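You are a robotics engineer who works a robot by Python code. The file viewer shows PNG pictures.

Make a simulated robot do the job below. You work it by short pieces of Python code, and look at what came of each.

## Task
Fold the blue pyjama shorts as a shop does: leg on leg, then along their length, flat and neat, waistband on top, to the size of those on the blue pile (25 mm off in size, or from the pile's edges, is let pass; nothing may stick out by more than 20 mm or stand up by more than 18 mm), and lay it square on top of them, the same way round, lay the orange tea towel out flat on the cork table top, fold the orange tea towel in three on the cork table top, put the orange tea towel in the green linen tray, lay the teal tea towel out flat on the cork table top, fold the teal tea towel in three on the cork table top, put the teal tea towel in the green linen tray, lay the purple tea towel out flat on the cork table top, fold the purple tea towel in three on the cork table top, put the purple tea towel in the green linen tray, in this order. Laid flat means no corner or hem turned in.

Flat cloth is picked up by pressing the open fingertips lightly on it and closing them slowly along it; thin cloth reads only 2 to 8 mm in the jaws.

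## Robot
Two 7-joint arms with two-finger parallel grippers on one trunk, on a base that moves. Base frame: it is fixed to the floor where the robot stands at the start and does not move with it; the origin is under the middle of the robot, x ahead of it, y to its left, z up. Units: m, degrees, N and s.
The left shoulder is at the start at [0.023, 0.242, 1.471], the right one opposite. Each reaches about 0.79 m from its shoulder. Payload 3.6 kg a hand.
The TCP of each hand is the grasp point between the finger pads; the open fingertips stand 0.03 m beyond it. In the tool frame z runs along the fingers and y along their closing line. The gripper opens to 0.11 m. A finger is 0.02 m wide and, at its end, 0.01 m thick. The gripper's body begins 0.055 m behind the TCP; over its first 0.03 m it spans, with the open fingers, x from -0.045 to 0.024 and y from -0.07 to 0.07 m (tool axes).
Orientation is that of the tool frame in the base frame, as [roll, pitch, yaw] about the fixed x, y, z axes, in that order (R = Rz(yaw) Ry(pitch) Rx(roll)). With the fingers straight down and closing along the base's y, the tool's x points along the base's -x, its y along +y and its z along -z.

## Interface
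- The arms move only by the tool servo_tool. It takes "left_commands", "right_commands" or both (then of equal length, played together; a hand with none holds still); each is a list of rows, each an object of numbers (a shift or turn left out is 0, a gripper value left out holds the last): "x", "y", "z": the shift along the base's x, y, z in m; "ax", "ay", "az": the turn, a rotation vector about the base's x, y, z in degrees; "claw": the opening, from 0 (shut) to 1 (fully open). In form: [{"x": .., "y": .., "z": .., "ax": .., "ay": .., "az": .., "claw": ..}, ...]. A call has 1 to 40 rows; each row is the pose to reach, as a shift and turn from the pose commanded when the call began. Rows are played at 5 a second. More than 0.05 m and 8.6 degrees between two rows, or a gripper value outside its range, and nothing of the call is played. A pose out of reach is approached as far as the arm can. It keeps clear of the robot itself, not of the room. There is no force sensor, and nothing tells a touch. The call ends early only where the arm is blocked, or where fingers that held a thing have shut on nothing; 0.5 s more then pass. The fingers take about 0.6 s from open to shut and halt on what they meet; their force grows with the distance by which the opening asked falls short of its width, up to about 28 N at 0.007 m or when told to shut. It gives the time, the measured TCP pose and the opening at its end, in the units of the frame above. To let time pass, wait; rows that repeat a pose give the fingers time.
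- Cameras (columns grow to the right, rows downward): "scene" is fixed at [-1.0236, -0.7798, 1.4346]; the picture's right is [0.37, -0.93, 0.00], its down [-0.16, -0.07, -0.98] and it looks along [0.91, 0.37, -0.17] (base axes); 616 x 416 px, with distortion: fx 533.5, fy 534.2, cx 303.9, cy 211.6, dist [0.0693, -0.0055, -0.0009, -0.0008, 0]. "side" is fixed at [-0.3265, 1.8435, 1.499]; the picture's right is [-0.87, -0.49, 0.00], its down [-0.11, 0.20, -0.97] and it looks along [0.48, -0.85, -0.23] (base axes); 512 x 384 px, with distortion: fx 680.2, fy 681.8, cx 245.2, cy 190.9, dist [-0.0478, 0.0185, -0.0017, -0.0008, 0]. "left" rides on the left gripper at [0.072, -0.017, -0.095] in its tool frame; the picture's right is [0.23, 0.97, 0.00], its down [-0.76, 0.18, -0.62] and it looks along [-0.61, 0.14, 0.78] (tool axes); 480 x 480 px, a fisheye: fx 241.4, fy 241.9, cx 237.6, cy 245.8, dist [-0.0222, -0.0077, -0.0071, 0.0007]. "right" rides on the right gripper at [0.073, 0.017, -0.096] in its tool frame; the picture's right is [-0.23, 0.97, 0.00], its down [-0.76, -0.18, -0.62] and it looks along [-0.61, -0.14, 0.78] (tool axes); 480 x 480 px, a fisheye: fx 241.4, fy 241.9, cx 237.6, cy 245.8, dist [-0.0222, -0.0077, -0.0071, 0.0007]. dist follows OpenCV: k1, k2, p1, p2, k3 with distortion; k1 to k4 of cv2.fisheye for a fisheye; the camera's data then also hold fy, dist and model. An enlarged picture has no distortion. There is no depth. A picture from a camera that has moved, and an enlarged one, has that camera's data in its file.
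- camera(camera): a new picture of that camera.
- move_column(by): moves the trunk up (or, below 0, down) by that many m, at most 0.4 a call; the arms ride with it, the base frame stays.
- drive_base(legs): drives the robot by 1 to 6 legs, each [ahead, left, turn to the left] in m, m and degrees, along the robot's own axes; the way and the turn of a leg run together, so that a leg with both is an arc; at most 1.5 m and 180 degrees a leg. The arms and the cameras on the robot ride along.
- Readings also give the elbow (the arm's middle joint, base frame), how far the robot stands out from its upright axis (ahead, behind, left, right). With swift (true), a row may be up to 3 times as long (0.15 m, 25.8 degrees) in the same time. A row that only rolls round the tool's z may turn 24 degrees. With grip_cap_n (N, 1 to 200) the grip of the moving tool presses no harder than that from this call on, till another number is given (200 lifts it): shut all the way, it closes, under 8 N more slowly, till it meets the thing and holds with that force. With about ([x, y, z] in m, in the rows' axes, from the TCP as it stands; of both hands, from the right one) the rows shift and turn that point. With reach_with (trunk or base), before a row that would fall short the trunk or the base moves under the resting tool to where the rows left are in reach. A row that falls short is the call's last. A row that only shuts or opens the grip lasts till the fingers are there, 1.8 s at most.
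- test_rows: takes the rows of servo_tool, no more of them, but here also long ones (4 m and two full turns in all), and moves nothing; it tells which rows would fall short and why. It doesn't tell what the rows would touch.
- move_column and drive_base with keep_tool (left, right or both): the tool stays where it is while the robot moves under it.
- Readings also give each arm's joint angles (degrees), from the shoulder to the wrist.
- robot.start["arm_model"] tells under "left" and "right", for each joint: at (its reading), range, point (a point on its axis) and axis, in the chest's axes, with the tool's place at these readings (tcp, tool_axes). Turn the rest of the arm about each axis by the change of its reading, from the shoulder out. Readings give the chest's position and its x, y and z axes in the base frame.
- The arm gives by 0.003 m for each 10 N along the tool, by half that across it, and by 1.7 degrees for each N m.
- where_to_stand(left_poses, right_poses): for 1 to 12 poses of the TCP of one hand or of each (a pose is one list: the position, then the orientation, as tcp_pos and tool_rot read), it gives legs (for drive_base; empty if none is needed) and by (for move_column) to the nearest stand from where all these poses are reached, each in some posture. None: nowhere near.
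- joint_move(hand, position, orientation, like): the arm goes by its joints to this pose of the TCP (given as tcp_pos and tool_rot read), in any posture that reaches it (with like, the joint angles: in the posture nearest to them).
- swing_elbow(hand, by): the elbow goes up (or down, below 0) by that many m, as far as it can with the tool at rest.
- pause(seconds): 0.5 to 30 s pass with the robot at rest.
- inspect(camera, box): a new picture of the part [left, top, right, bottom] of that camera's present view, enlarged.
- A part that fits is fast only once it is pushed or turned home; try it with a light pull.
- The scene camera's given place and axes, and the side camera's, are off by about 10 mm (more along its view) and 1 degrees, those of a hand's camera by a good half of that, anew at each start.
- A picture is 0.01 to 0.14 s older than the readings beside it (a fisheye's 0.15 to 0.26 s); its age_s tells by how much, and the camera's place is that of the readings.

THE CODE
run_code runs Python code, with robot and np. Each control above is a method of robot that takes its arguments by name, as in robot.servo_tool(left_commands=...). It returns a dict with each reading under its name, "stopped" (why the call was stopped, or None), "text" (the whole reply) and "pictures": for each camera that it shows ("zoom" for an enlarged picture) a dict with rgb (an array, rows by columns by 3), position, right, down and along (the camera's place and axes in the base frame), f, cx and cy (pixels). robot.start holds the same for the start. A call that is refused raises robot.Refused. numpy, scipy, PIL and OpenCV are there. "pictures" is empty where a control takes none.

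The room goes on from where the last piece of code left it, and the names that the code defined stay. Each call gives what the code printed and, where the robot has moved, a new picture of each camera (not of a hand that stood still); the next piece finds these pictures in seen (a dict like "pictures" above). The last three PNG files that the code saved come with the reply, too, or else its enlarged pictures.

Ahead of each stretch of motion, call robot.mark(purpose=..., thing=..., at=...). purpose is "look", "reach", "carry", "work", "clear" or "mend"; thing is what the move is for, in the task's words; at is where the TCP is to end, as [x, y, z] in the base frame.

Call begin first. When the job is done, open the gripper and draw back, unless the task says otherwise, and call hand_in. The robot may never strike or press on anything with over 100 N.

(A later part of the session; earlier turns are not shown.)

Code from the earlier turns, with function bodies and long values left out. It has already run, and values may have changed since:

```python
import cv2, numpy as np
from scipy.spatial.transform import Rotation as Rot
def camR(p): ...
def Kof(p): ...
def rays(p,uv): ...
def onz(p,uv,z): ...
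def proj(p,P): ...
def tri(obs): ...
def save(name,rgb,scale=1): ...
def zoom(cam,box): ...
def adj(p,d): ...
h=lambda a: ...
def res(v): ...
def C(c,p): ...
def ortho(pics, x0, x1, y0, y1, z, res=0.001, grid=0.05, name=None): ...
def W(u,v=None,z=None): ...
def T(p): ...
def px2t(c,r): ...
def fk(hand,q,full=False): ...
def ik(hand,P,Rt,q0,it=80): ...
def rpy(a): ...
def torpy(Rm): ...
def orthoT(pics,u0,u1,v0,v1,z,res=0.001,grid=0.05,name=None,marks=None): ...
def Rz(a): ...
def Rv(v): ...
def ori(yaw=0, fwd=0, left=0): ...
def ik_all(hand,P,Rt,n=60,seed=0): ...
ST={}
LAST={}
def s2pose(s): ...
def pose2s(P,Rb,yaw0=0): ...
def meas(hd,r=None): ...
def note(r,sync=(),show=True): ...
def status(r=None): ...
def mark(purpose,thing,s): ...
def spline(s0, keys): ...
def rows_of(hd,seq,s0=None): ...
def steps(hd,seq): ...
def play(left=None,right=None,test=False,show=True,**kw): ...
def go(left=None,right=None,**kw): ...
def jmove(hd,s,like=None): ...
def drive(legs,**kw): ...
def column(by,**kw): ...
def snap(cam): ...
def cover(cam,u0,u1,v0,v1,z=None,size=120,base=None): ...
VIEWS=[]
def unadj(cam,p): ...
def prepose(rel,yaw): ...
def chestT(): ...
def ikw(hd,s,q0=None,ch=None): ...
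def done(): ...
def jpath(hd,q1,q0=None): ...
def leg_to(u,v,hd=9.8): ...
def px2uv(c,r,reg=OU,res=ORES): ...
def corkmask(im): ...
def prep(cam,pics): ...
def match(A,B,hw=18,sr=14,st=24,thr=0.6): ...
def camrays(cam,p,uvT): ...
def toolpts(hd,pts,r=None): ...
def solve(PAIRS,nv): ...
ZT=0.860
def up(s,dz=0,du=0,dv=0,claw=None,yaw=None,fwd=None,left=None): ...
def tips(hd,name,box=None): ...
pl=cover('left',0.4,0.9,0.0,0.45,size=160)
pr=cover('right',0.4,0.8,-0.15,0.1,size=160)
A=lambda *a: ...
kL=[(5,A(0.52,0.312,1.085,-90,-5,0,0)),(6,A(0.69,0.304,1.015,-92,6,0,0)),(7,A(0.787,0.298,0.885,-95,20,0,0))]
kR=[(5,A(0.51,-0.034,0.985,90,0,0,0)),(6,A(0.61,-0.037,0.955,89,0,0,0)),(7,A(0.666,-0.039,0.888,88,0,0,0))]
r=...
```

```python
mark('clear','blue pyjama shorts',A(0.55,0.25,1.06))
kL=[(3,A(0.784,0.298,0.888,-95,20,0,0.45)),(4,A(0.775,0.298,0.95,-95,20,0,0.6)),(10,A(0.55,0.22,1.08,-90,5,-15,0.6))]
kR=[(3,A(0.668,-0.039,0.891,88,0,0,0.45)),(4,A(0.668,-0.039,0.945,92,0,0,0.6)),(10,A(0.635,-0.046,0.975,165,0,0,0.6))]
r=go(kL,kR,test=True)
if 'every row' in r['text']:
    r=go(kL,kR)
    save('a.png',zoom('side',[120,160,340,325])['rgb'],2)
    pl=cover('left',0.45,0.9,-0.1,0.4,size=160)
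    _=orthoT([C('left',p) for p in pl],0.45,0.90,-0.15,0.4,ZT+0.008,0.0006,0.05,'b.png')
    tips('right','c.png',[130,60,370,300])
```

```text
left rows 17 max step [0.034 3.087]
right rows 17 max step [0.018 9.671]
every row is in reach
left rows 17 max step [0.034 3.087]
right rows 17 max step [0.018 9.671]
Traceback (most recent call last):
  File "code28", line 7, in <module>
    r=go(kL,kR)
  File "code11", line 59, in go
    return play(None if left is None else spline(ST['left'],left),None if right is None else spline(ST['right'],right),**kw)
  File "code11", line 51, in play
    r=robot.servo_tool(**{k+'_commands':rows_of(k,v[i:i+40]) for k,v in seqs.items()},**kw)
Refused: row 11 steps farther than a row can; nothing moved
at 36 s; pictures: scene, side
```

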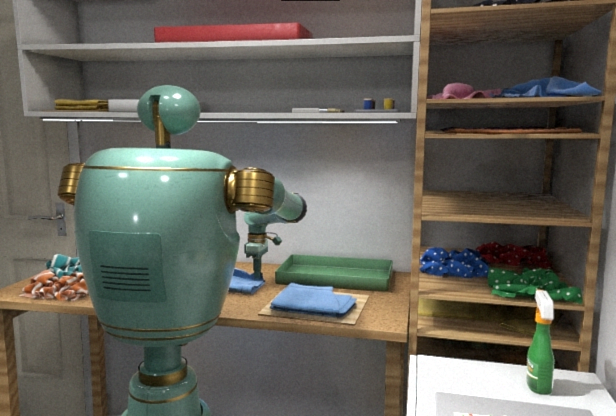

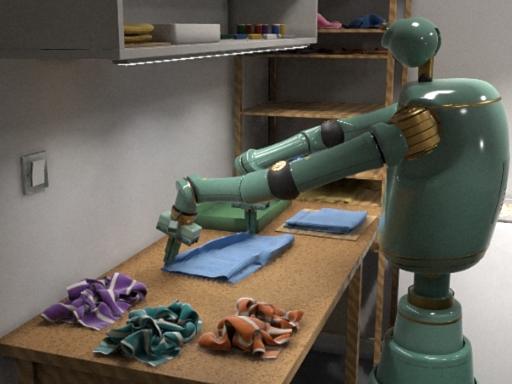

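```python
def fit(left,right,vmax=0.047,amax=8.2):
    ks={k:[list(x) for x in v] for k,v in(('left',left),('right',right)) if v is not None}
    for it in range(200):
        bad=None
        for k,v in ks.items():
            seq=spline(ST[k],v); ps=[s2pose(ST[k])]+[s2pose(s) for s in seq]; cum=np.cumsum([x[0] for x in v])
            for i,(a,b) in enumerate(zip(ps,ps[1:])):
                if np.linalg.norm(b[0]-a[0])>vmax or np.degrees(Rot.from_matrix(b[1]@a[1].T).magnitude())>amax:
                    bad=(k,int(np.searchsorted(cum,i+1))); break
            if bad: break
        if not bad: break
        same=len(ks)==2 and [x[0] for x in ks['left']]==[x[0] for x in ks['right']]
        for k in(ks if same else [bad[0]]): ks[k][bad[1]][0]+=1
    return [spline(ST[k],ks[k]) if k in ks else None for k in('left','right')]
class Stop(Exception): pass
def go(left=None,right=None,test=False,force=False,**kw):
    l,r=fit(left,right)
    t=play(l,r,test=True,show=test)
    if test: return t
    if 'every row' not in t['text'] and not force: raise Stop('not in reach')
    return play(l,r,**kw)
r=go(kL,kR)
save('a.png',zoom('side',[120,160,340,325])['rgb'],2)
pl=cover('left',0.45,0.9,-0.1,0.4,size=160)
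_=orthoT([C('left',p) for p in pl],0.45,0.90,-0.15,0.4,ZT+0.008,0.0006,0.05,'b.png')
tips('right','c.png',[130,60,370,300])
```

```text
every row is in reach
left rows 19 max step [0.028 2.569]
right rows 19 max step [0.018 8.006]
left tip [0.5508 0.2208 1.0797] ang [-90.    5.2 -14.9] gap 0.0648 err [ 0.0008  0.0008 -0.0003] q [  80   48  -67  113  122 -108    7] elb [0.38 0.51 1.22]
right tip [ 0.6354 -0.0458  0.9755] ang [164.9  -0.1  -0.1] gap 0.0646 err [0.0004 0.0002 0.0005] q [  81   20  -82   77  112 -110  -74] elb [ 0.45 -0.27  1.2 ]
t 41.0 chest [0.134 0.055 1.271] base [0.0938, 0.0668, 9.9]
at 41 s; pictures: scene, right, left, side, a.png, b.png, c.png
```

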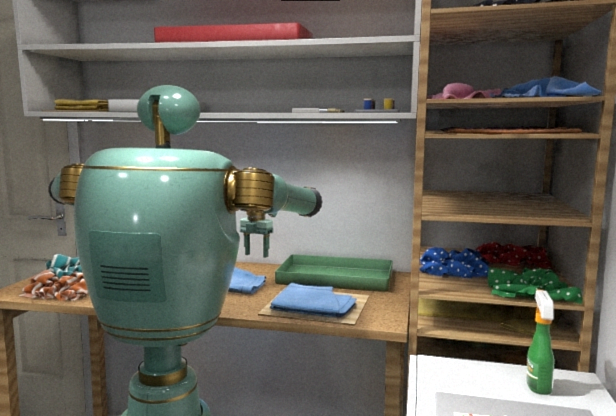

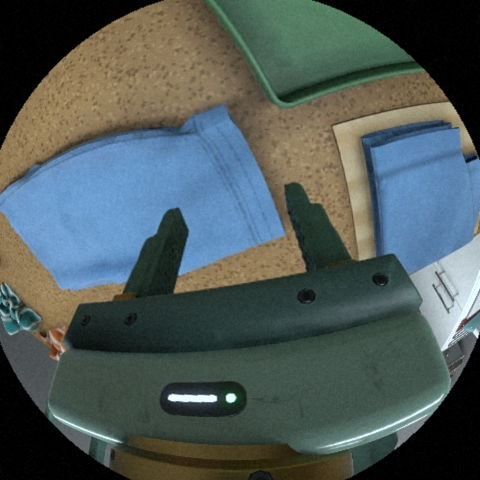

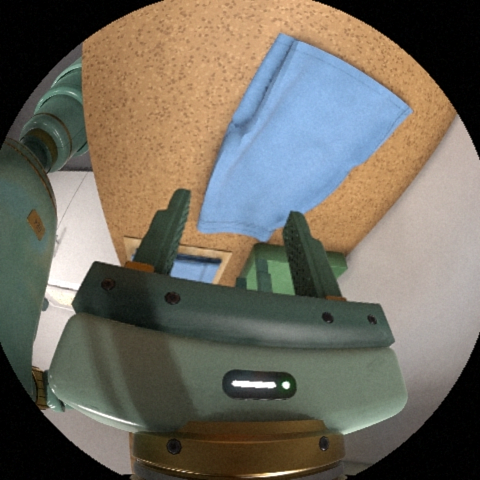

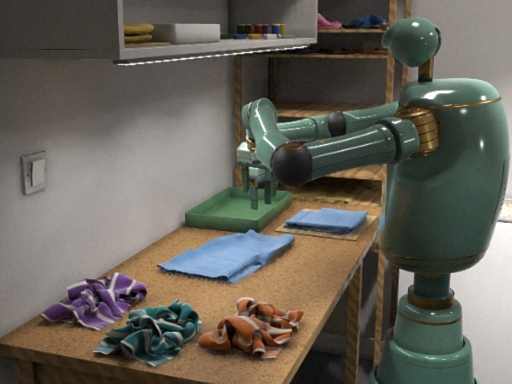

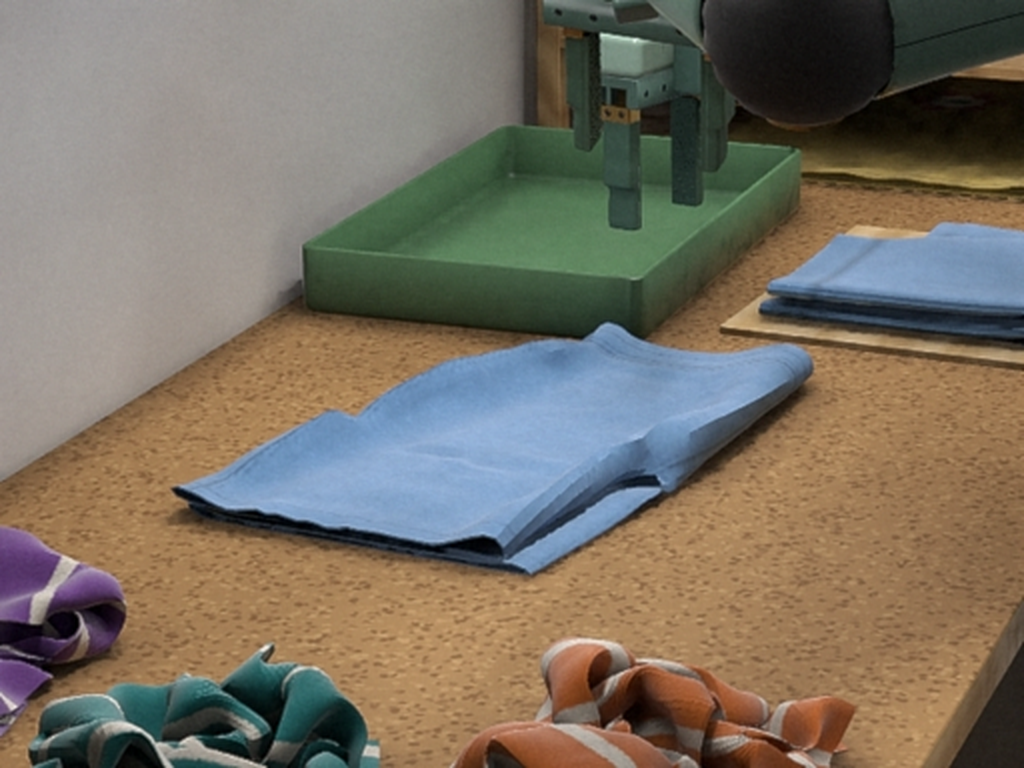

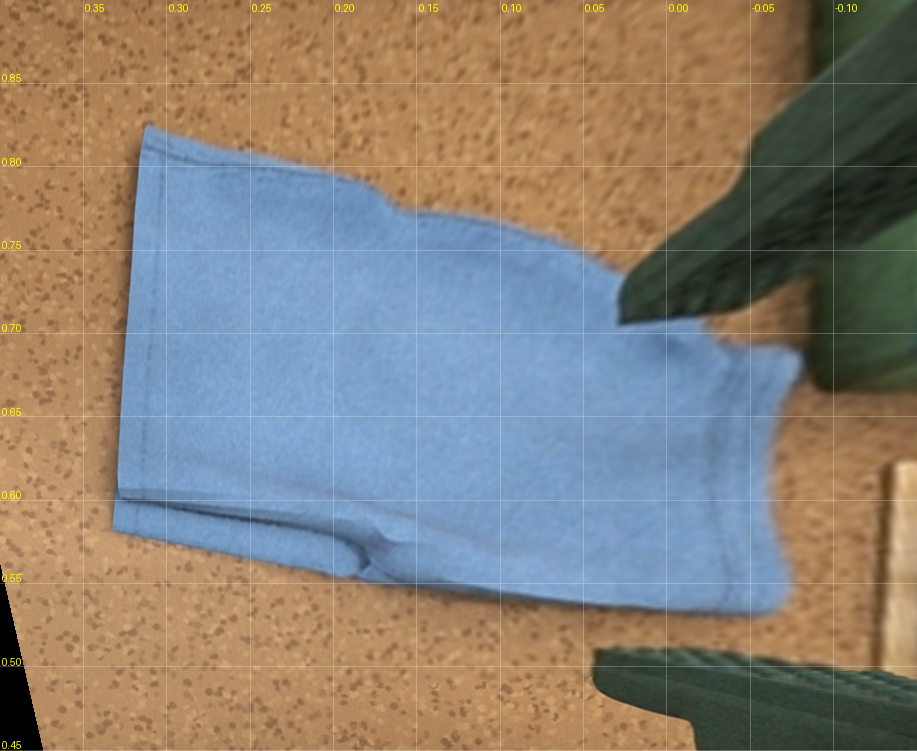

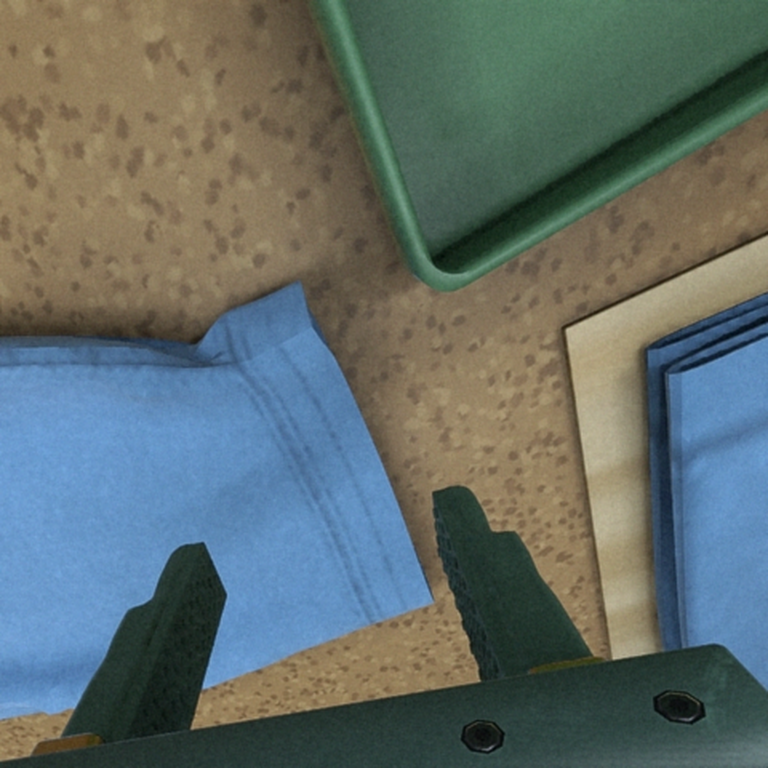

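```python
za=zoom('scene',[215,255,295,309]); zb=zoom('side',[215,210,305,277]); zc=zoom('right',[160,90,310,240])
save('a.png',za['rgb'],1.6); save('b.png',zb['rgb'],2); save('c.png',zc['rgb'],2)
```

```text
at 41 s; pictures: a.png, b.png, c.png
```

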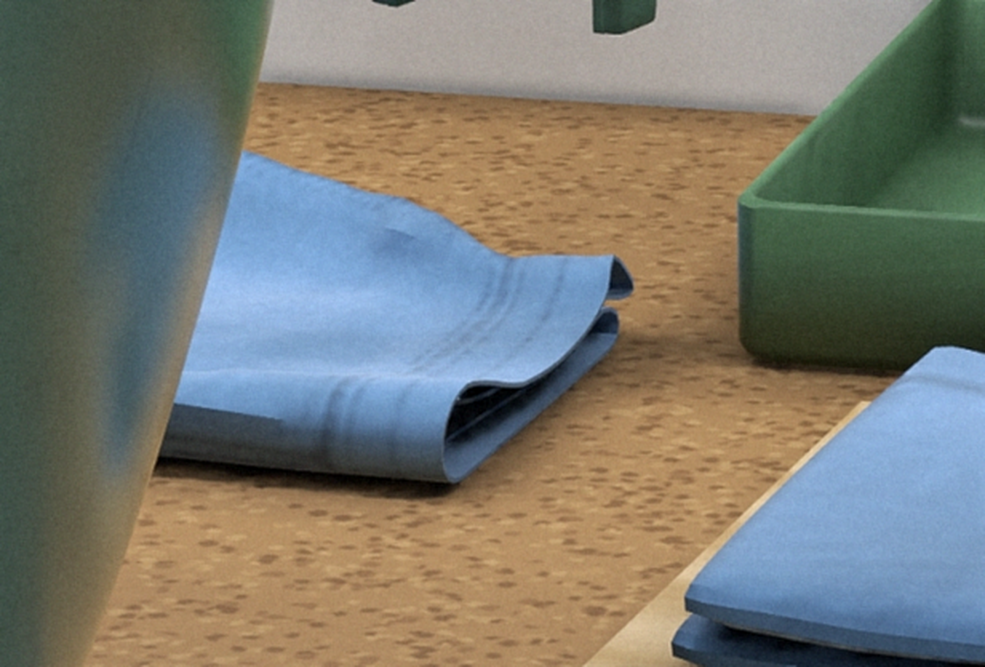

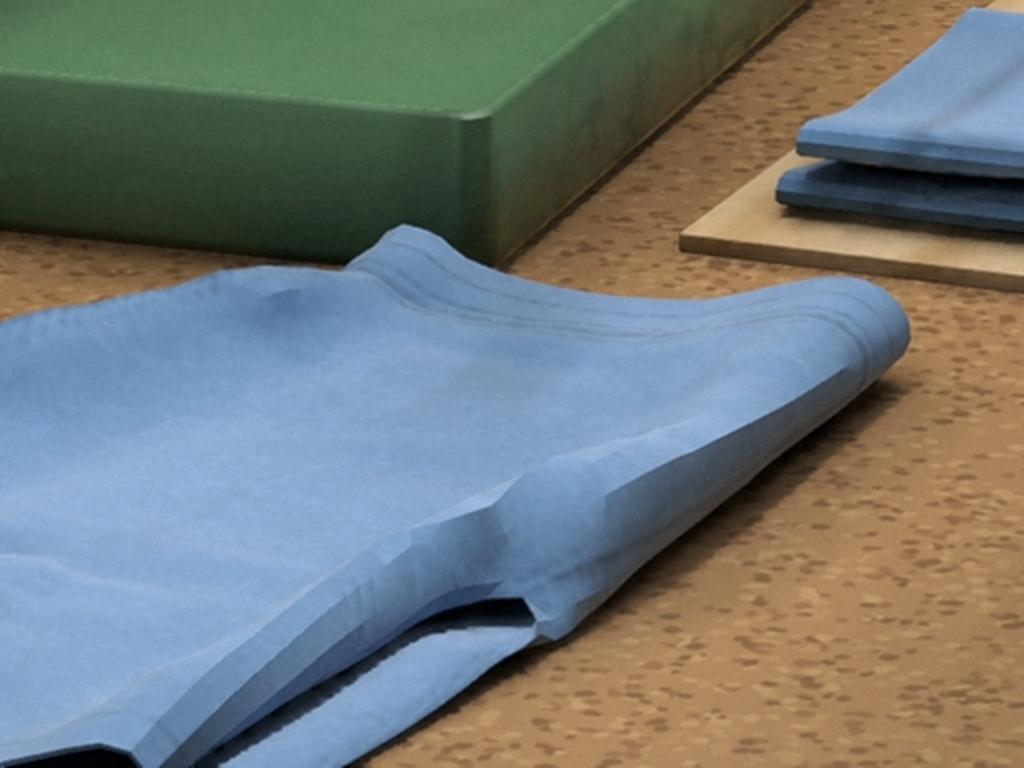

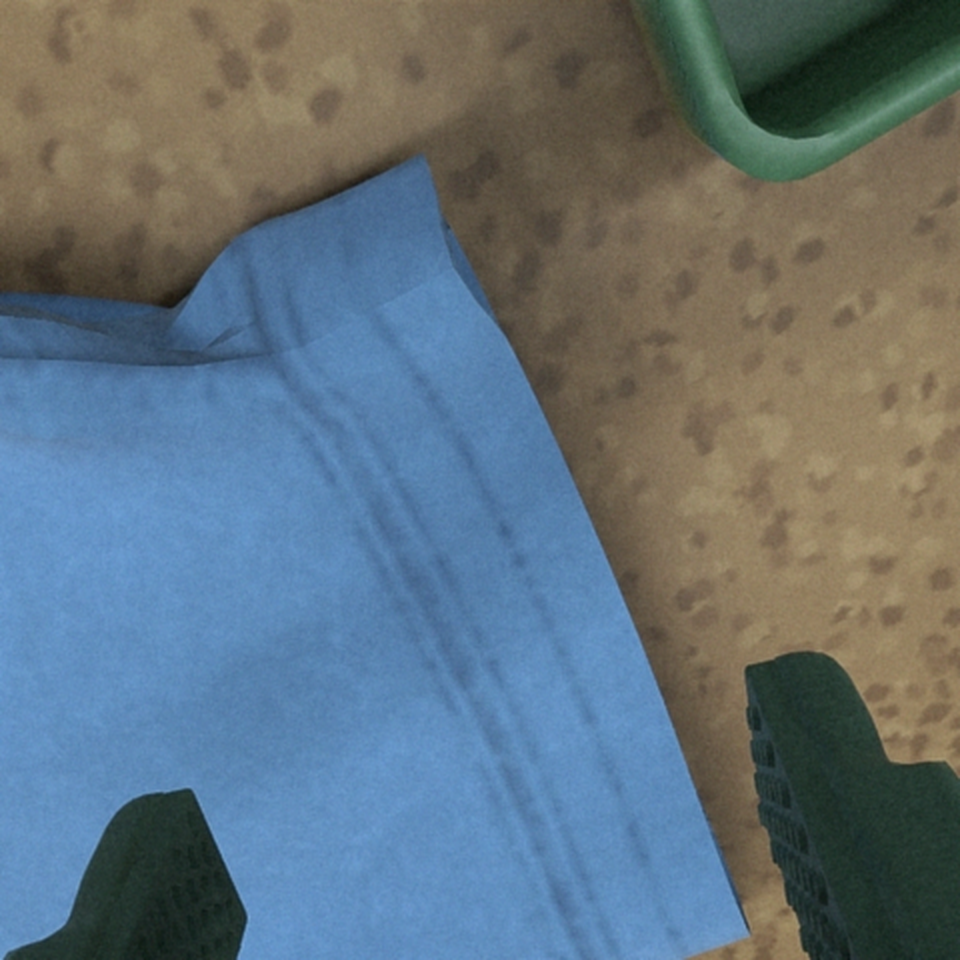

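```python
pr=cover('right',0.5,0.75,-0.25,0.1,size=160)
_=orthoT([C('right',p) for p in pr],0.48,0.78,-0.25,0.15,ZT+0.008,0.0005,0.05,'a.png')
_=orthoT([C('right',p) for p in VIEWS[5][1]],0.30,0.70,-0.5,-0.1,ZT+0.031,0.0005,0.05,'b.png')
g=A(0.628,-0.046,0.866,180,0,0,0.6)
kR=[(6,g),(6,A(0.62,0.02,1.0,180,0,0,0)),(8,A(0.57,0.05,1.2,170,25,0,0)),(8,A(0.55,-0.1,1.30,130,40,0,0)),(8,A(0.56,-0.28,1.29,87,45,0,0)),
    (8,A(0.42,-0.275,1.2,87,0,0,0)),(8,A(0.35,-0.27,1.10,87,-15,0,0)),(8,A(0.47,-0.275,1.05,87,-15,0,0)),(8,A(0.575,-0.28,0.93,87,-15,0,0))]
r=go(right=kR,test=True)
q=LAST['right_joint angles']
for n,s in kR:
    q,e,el=ikw('right',s,q); print(s[:6],np.round(q),round(e,4),el)
```

```text
right rows 68 max step [0.033 7.778]
every row is in reach
[  0.628  -0.046   0.866 180.      0.      0.   ] [ 68.  17. -81.  69.  96. -98. -98.] 0.0 [ 0.4304 -0.2511  1.138 ]
[  0.62   0.02   1.   180.     0.     0.  ] [  82.   12.  -80.   75.  115. -115.  -80.] 0.0001 [ 0.459  -0.2204  1.2085]
[  0.57   0.05   1.2  170.    25.     0.  ] [ 109.   14.  -82.  103.  122. -120.  -42.] 0.0 [ 0.452  -0.2345  1.3525]
[  0.55  -0.1    1.3  130.    40.     0.  ] [ 125.   43.  -81.  124.  125. -118.  -10.] 0.0 [ 0.3654 -0.3776  1.3989]
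[ 0.56 -0.28  1.29 87.   45.    0.  ] [ 118.   76.  -77.  127.  114. -105.   -4.] 0.0001 [ 0.2438 -0.4828  1.3157]
[ 0.42  -0.275  1.2   87.     0.     0.   ] [ 138.   76. -106.  128.  163. -132.   15.] 0.0005 [ 0.2353 -0.4814  1.336 ]
[  0.35  -0.27   1.1   87.   -15.     0.  ] [ 127.   82. -114.  138.  155. -125.   14.] 0.0 [ 0.2207 -0.491   1.2976]
[  0.47   -0.275   1.05   87.    -15.      0.   ] [ 113.   65. -114.  112.  141. -111.   -6.] 0.0002 [ 0.3064 -0.4571  1.3079]
[  0.575  -0.28    0.93   87.    -15.      0.   ] [  92.   47. -110.   78.  130.  -97.  -28.] 0.0 [ 0.3878 -0.3933  1.2491]
at 41 s; pictures: scene, side, a.png, b.png
```

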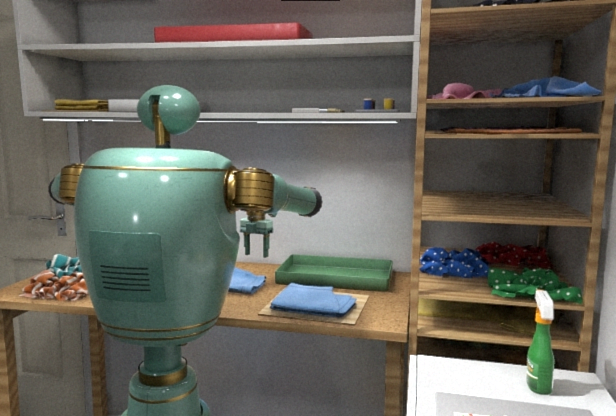

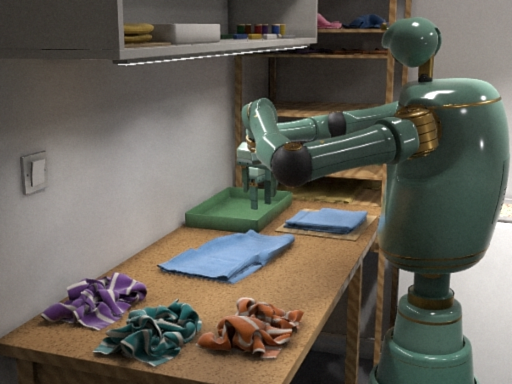

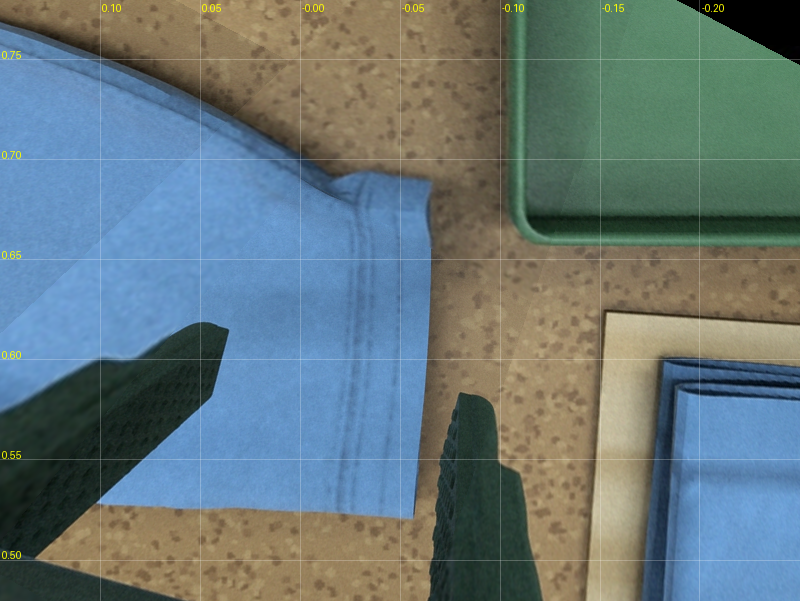

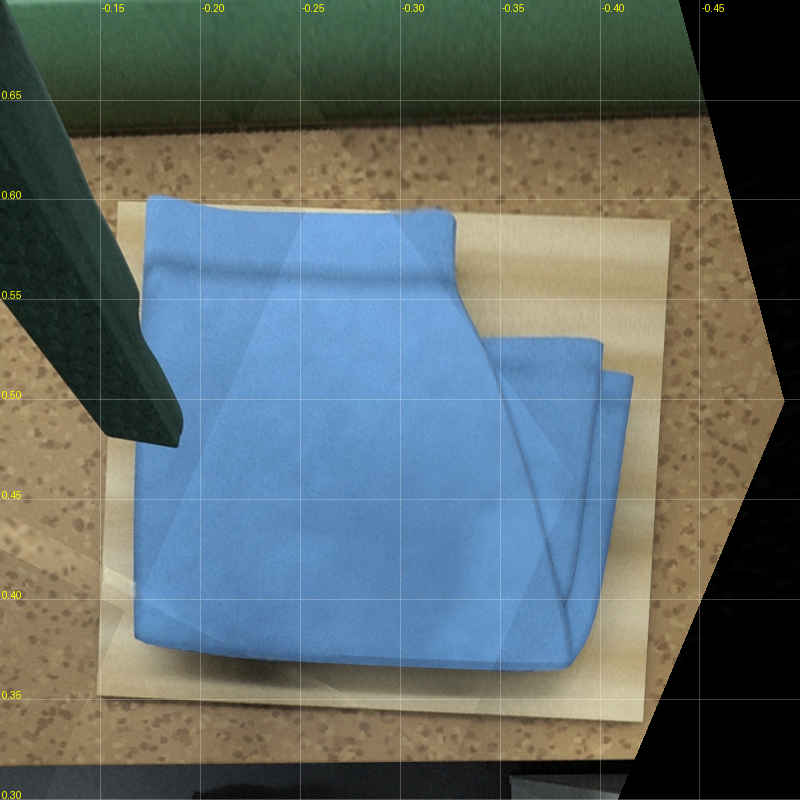

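```python
g=A(0.628,-0.051,0.864,177,0,6,0.6)
mark('reach','blue pyjama shorts',g)
r=go(right=[(4,up(g,0.03)),(4,g)])
tips('right','a.png'); save('b.png',zoom('scene',[215,245,295,299])['rgb'],1.6)
```

```text
every row is in reach
right rows 8 max step [0.024 4.454]
left tip [0.5498 0.221  1.0801] ang [-90.1   5.2 -14.9] gap 0.0648 err [-0.0002  0.001   0.0001] q [  80   48  -67  113  122 -108    7] elb [0.38 0.51 1.22]
right tip [ 0.6285 -0.0506  0.8685] ang [176.8   0.2   5.5] gap 0.0644 err [0.0005 0.0004 0.0045] q [  67   21  -78   72   97  -94 -100] elb [ 0.42 -0.27  1.13]
t 42.9 chest [0.133 0.055 1.271] base [0.0938, 0.0668, 9.9]
at 43 s; pictures: scene, right, side, a.png, b.png
```

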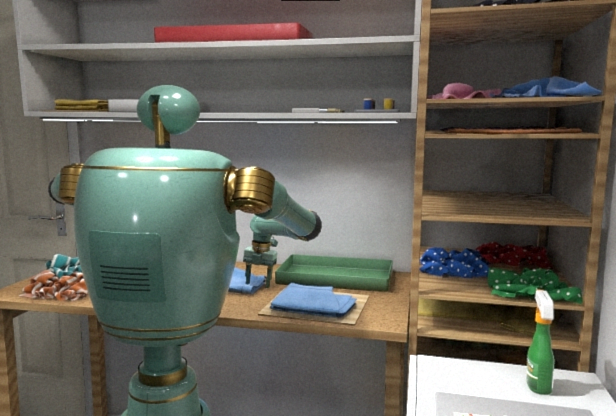

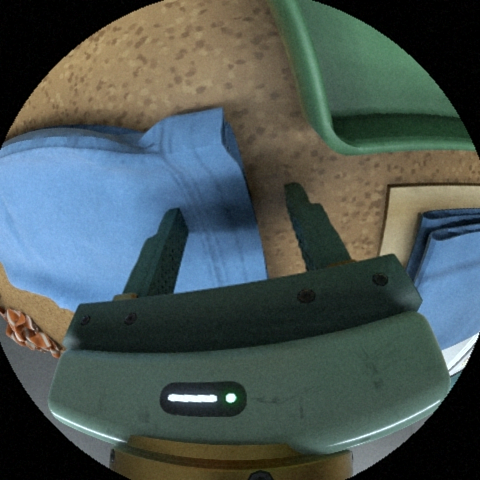

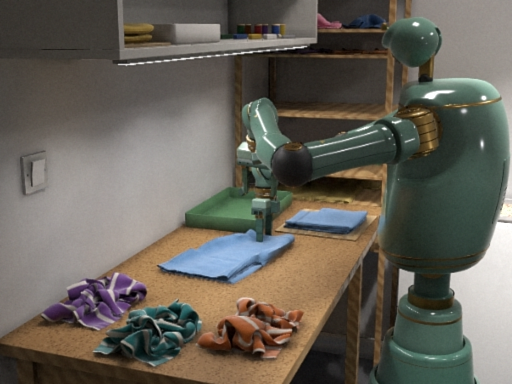

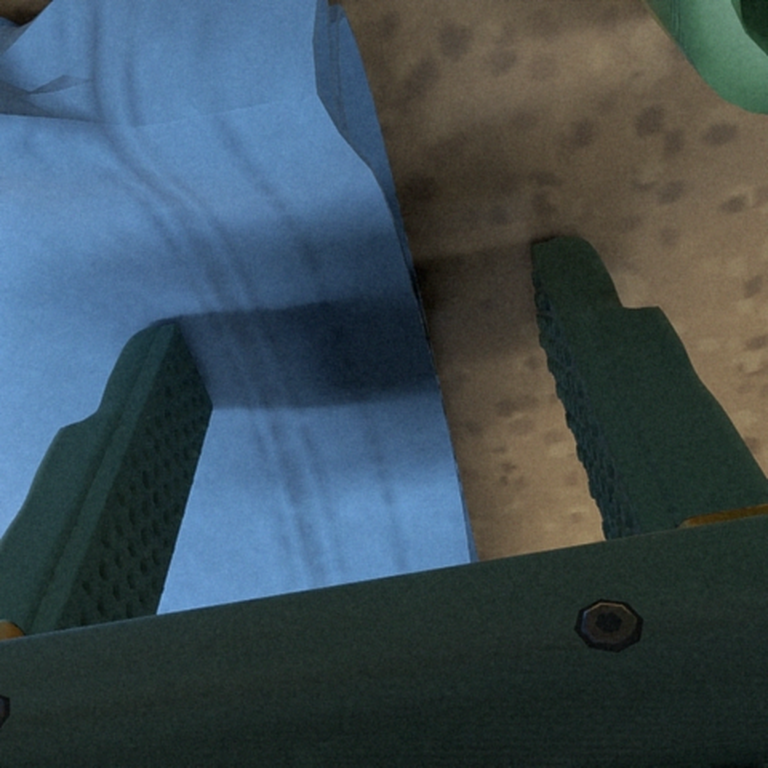

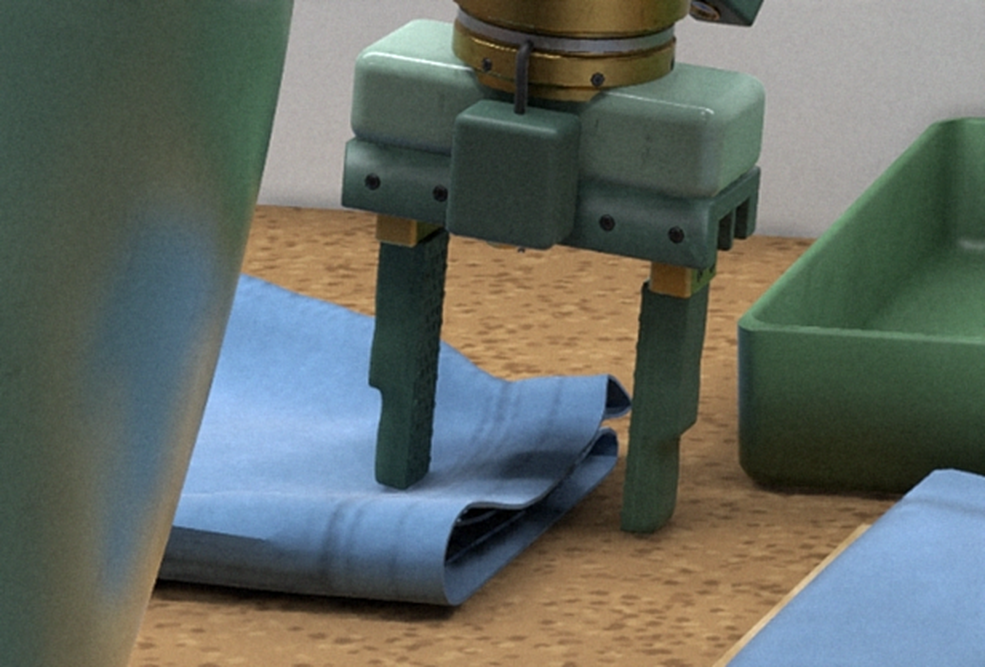

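```python
def closing(s,n=9,dz=0.0,du=0.0,dv=0.0):
    s=np.array(s,float); out=[]
    for i in range(1,n+1):
        f=i/n; out.append(up(s,dz*f+0.0002*(i%2),du*f,dv*f,claw=s[6]+(0.1-s[6])*f))
    out.append(up(s,dz,du,dv,claw=0)); return np.array(out)
g2=A(0.628,-0.051,0.8635,177,0,1.5,0.6)
mark('work','blue pyjama shorts',g2)
r=play(right=np.vstack([spline(ST['right'],[(2,g2)]),closing(g2,9,0.0005)]))
tips('right','a.png'); save('b.png',zoom('scene',[215,245,295,299])['rgb'],1.6)
```

```text
right rows 12 max step [0.001 2.363]
left tip [0.5496 0.2212 1.0801] ang [-90.1   5.2 -14.9] gap 0.0648 err [-0.0004  0.0012  0.0001] q [  80   48  -67  113  122 -108    7] elb [0.38 0.51 1.22]
right tip [ 0.6291 -0.0487  0.8696] ang [177.2   0.1   1.9] gap 0.0046 err [0.0011 0.0023 0.0056] q [ 69  19 -81  70  97 -96 -97] elb [ 0.43 -0.26  1.14]
t 46.4 chest [0.133 0.055 1.271] base [0.0938, 0.0668, 9.9]
at 46 s; pictures: scene, right, side, a.png, b.png
```

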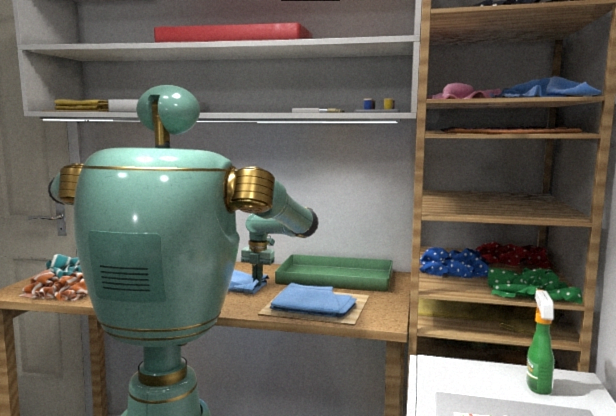

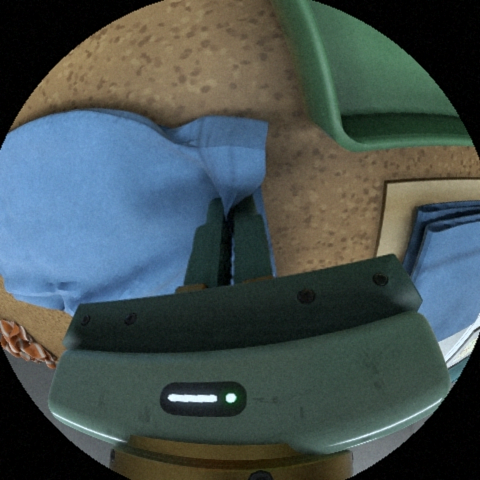

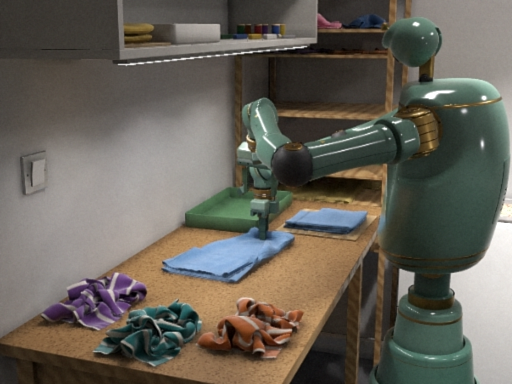

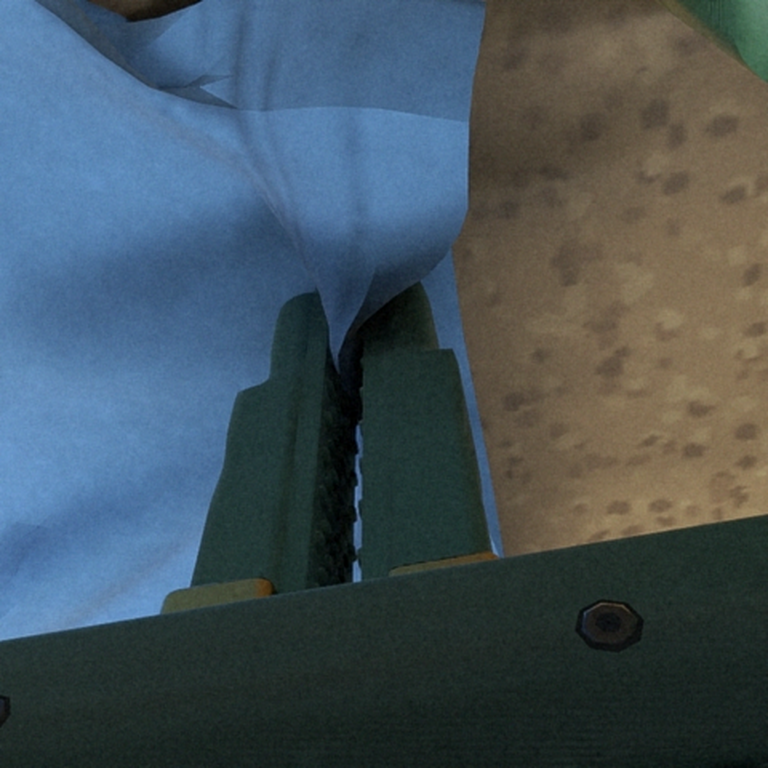

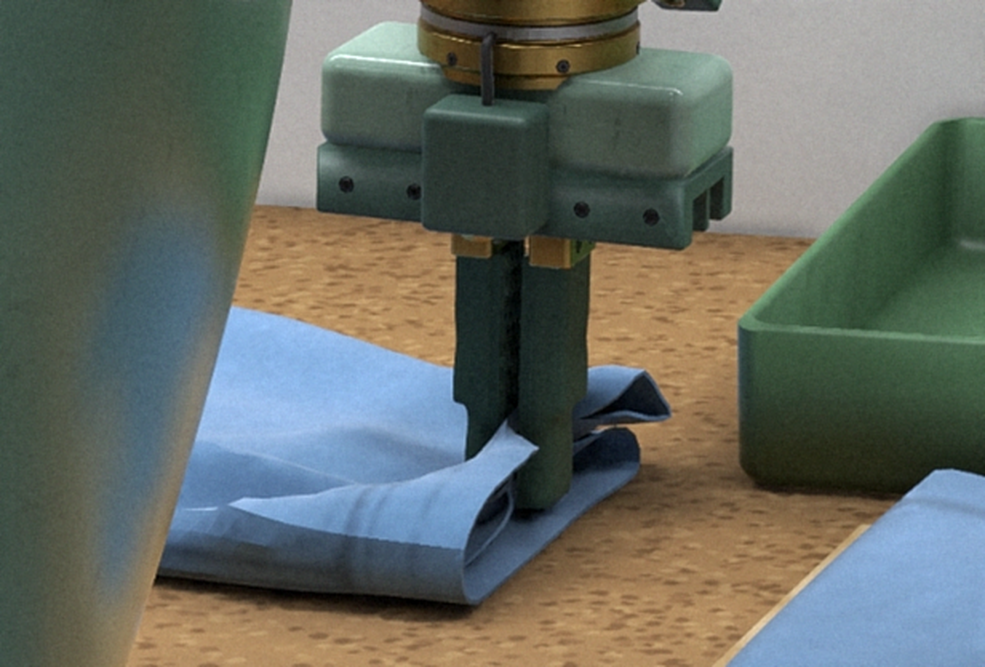

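```python
z=zoom('scene',[238,268,274,298]); save('a.png',np.clip((z['rgb']/255.)**0.65*255,0,255),1.8)
z=zoom('right',[190,130,290,230]); save('b.png',np.clip((z['rgb']/255.)**0.65*255,0,255),1.8)
z=zoom('side',[235,212,300,260]); save('c.png',z['rgb'],1.8)
```

```text
at 46 s; pictures: a.png, b.png, c.png
```

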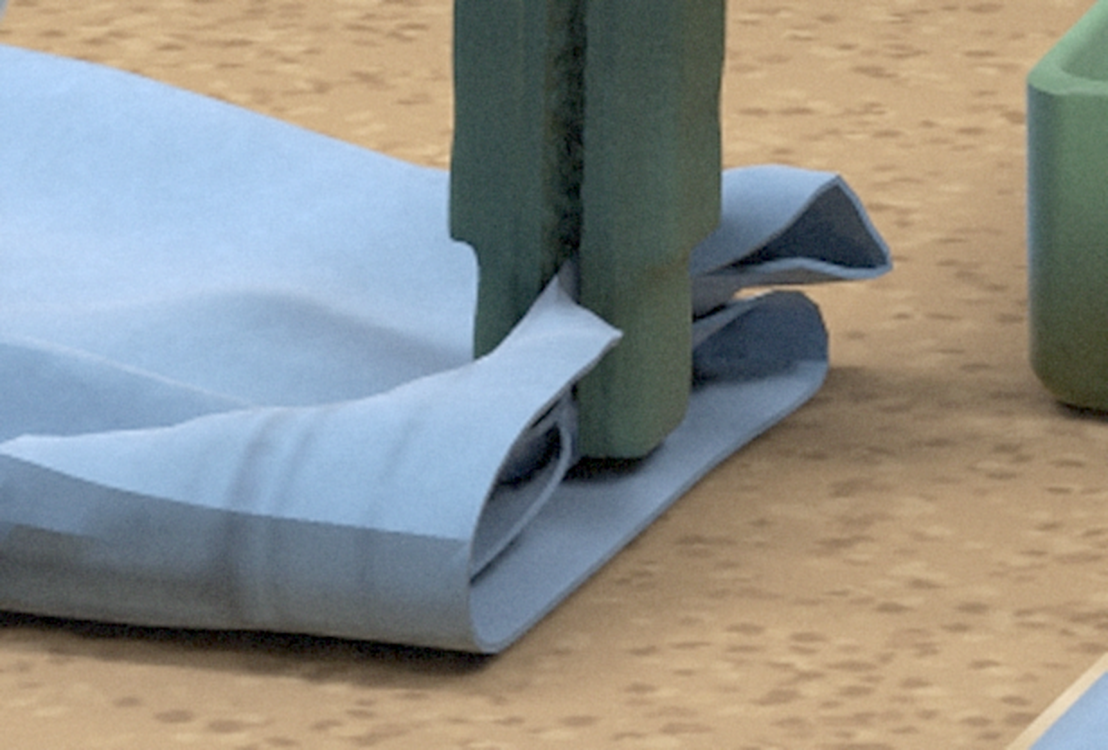

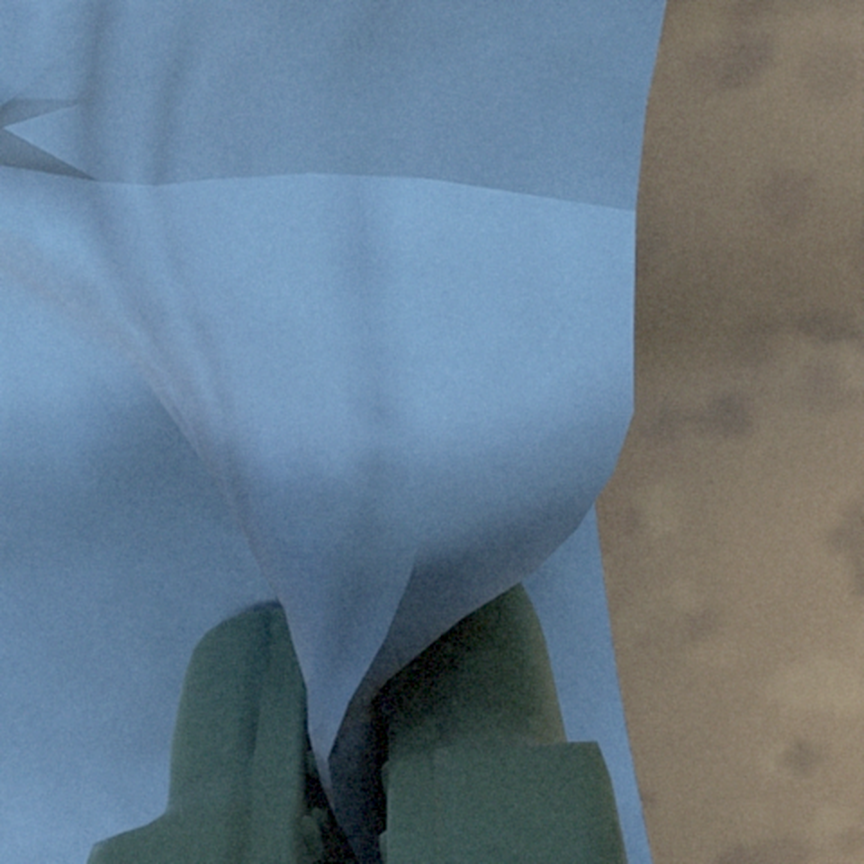

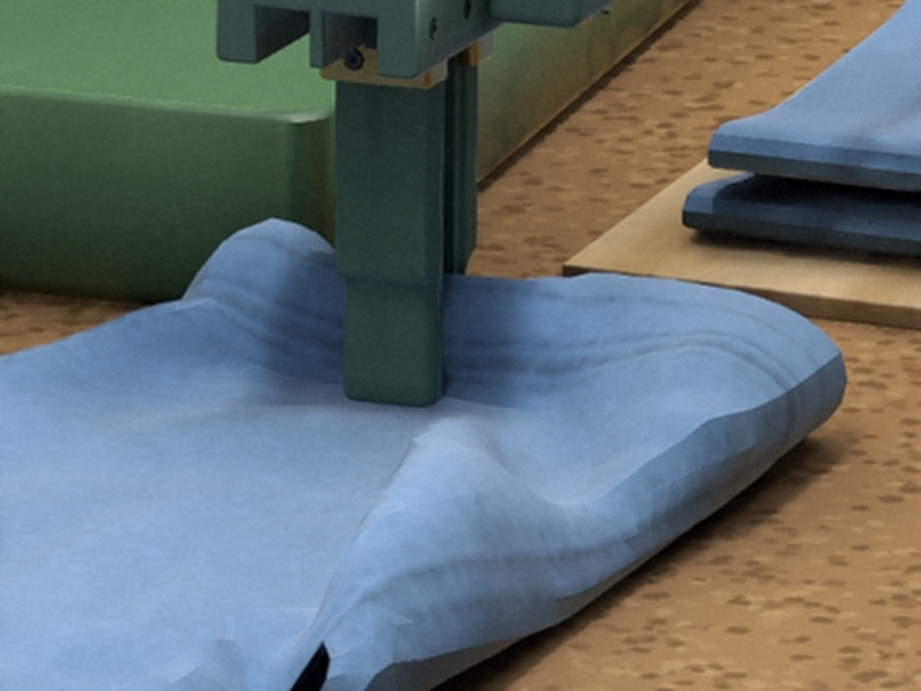

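```python
mark('carry','blue pyjama shorts',A(0.60,-0.045,1.07))
r=go(right=[(4,A(0.626,-0.05,0.92,177,0,3,0)),(7,A(0.60,-0.045,1.07,172,3,15,0))])
save('a.png',zoom('scene',[190,190,340,310])['rgb'],1.6); save('b.png',zoom('side',[150,130,350,300])['rgb'],2); tips('left','c.png',[140,60,360,280])
```

```text
every row is in reach
right rows 11 max step [0.026 2.491]
left tip [0.5509 0.2208 1.0797] ang [-90.    5.1 -14.9] gap 0.0648 err [ 0.0009  0.0008 -0.0003] q [  80   48  -67  113  122 -108    7] elb [0.38 0.51 1.22]
right tip [ 0.6006 -0.0442  1.0704] ang [172.2   2.9  14.6] gap 0.004 err [0.0006 0.0008 0.0004] q [  85   33  -74   96  120 -106  -77] elb [ 0.43 -0.33  1.23]
t 49.2 chest [0.134 0.055 1.272] base [0.0938, 0.0668, 9.9]
at 49 s; pictures: scene, right, side, a.png, b.png, c.png
```

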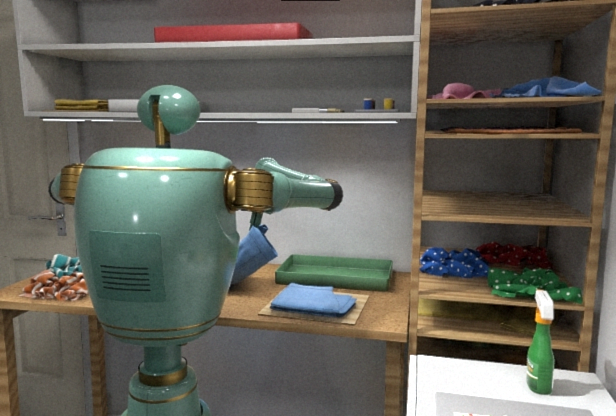

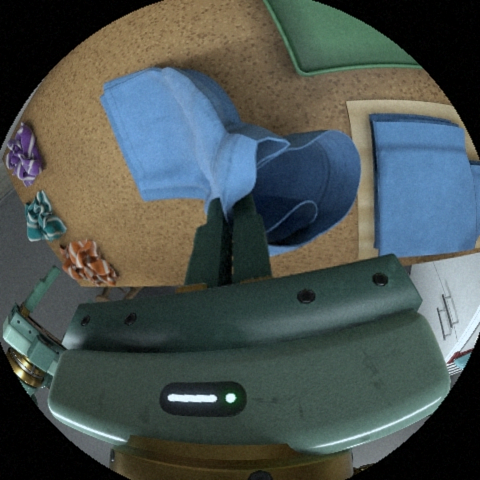

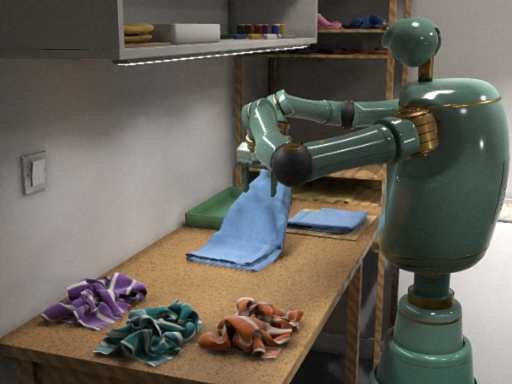

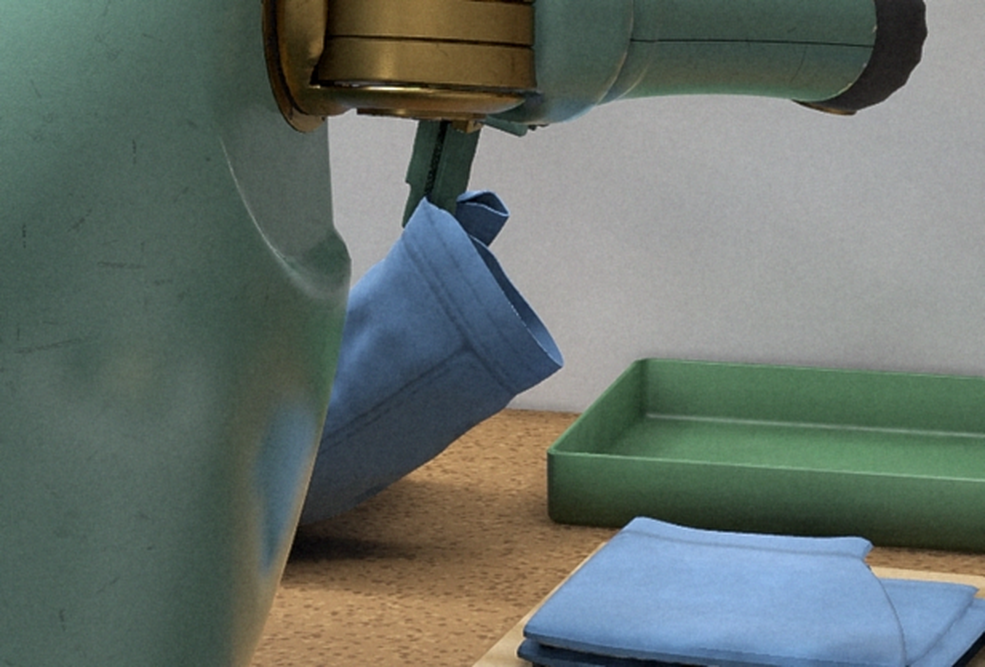

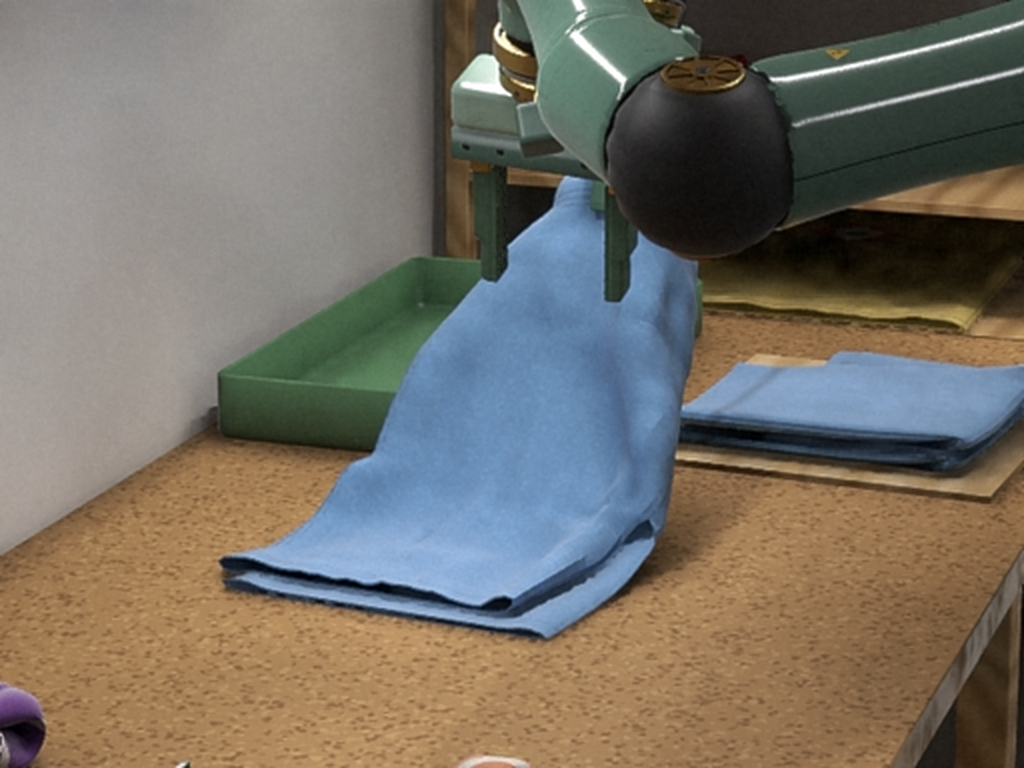

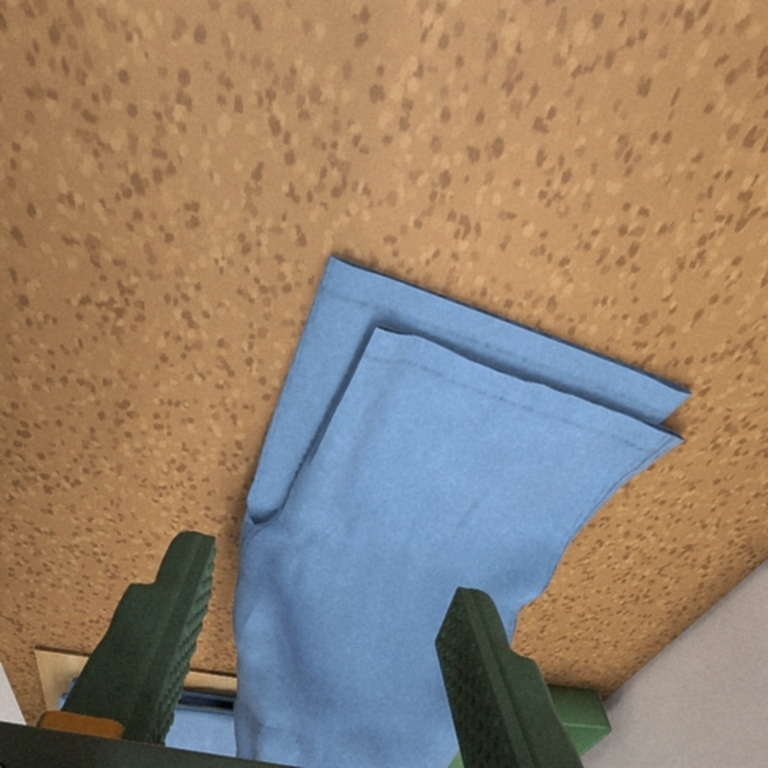

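```python
pl=cover('left',0.45,0.85,0.0,0.35,size=160)
_=orthoT([C('left',p) for p in pl],0.45,0.90,-0.15,0.4,ZT+0.004,0.0006,0.05,'a.png')
z=zoom('right',[200,100,380,280]); save('b.png',np.clip((z['rgb']/255.)**0.65*255,0,255),1.8)
```

```text
at 49 s; pictures: a.png, b.png
```

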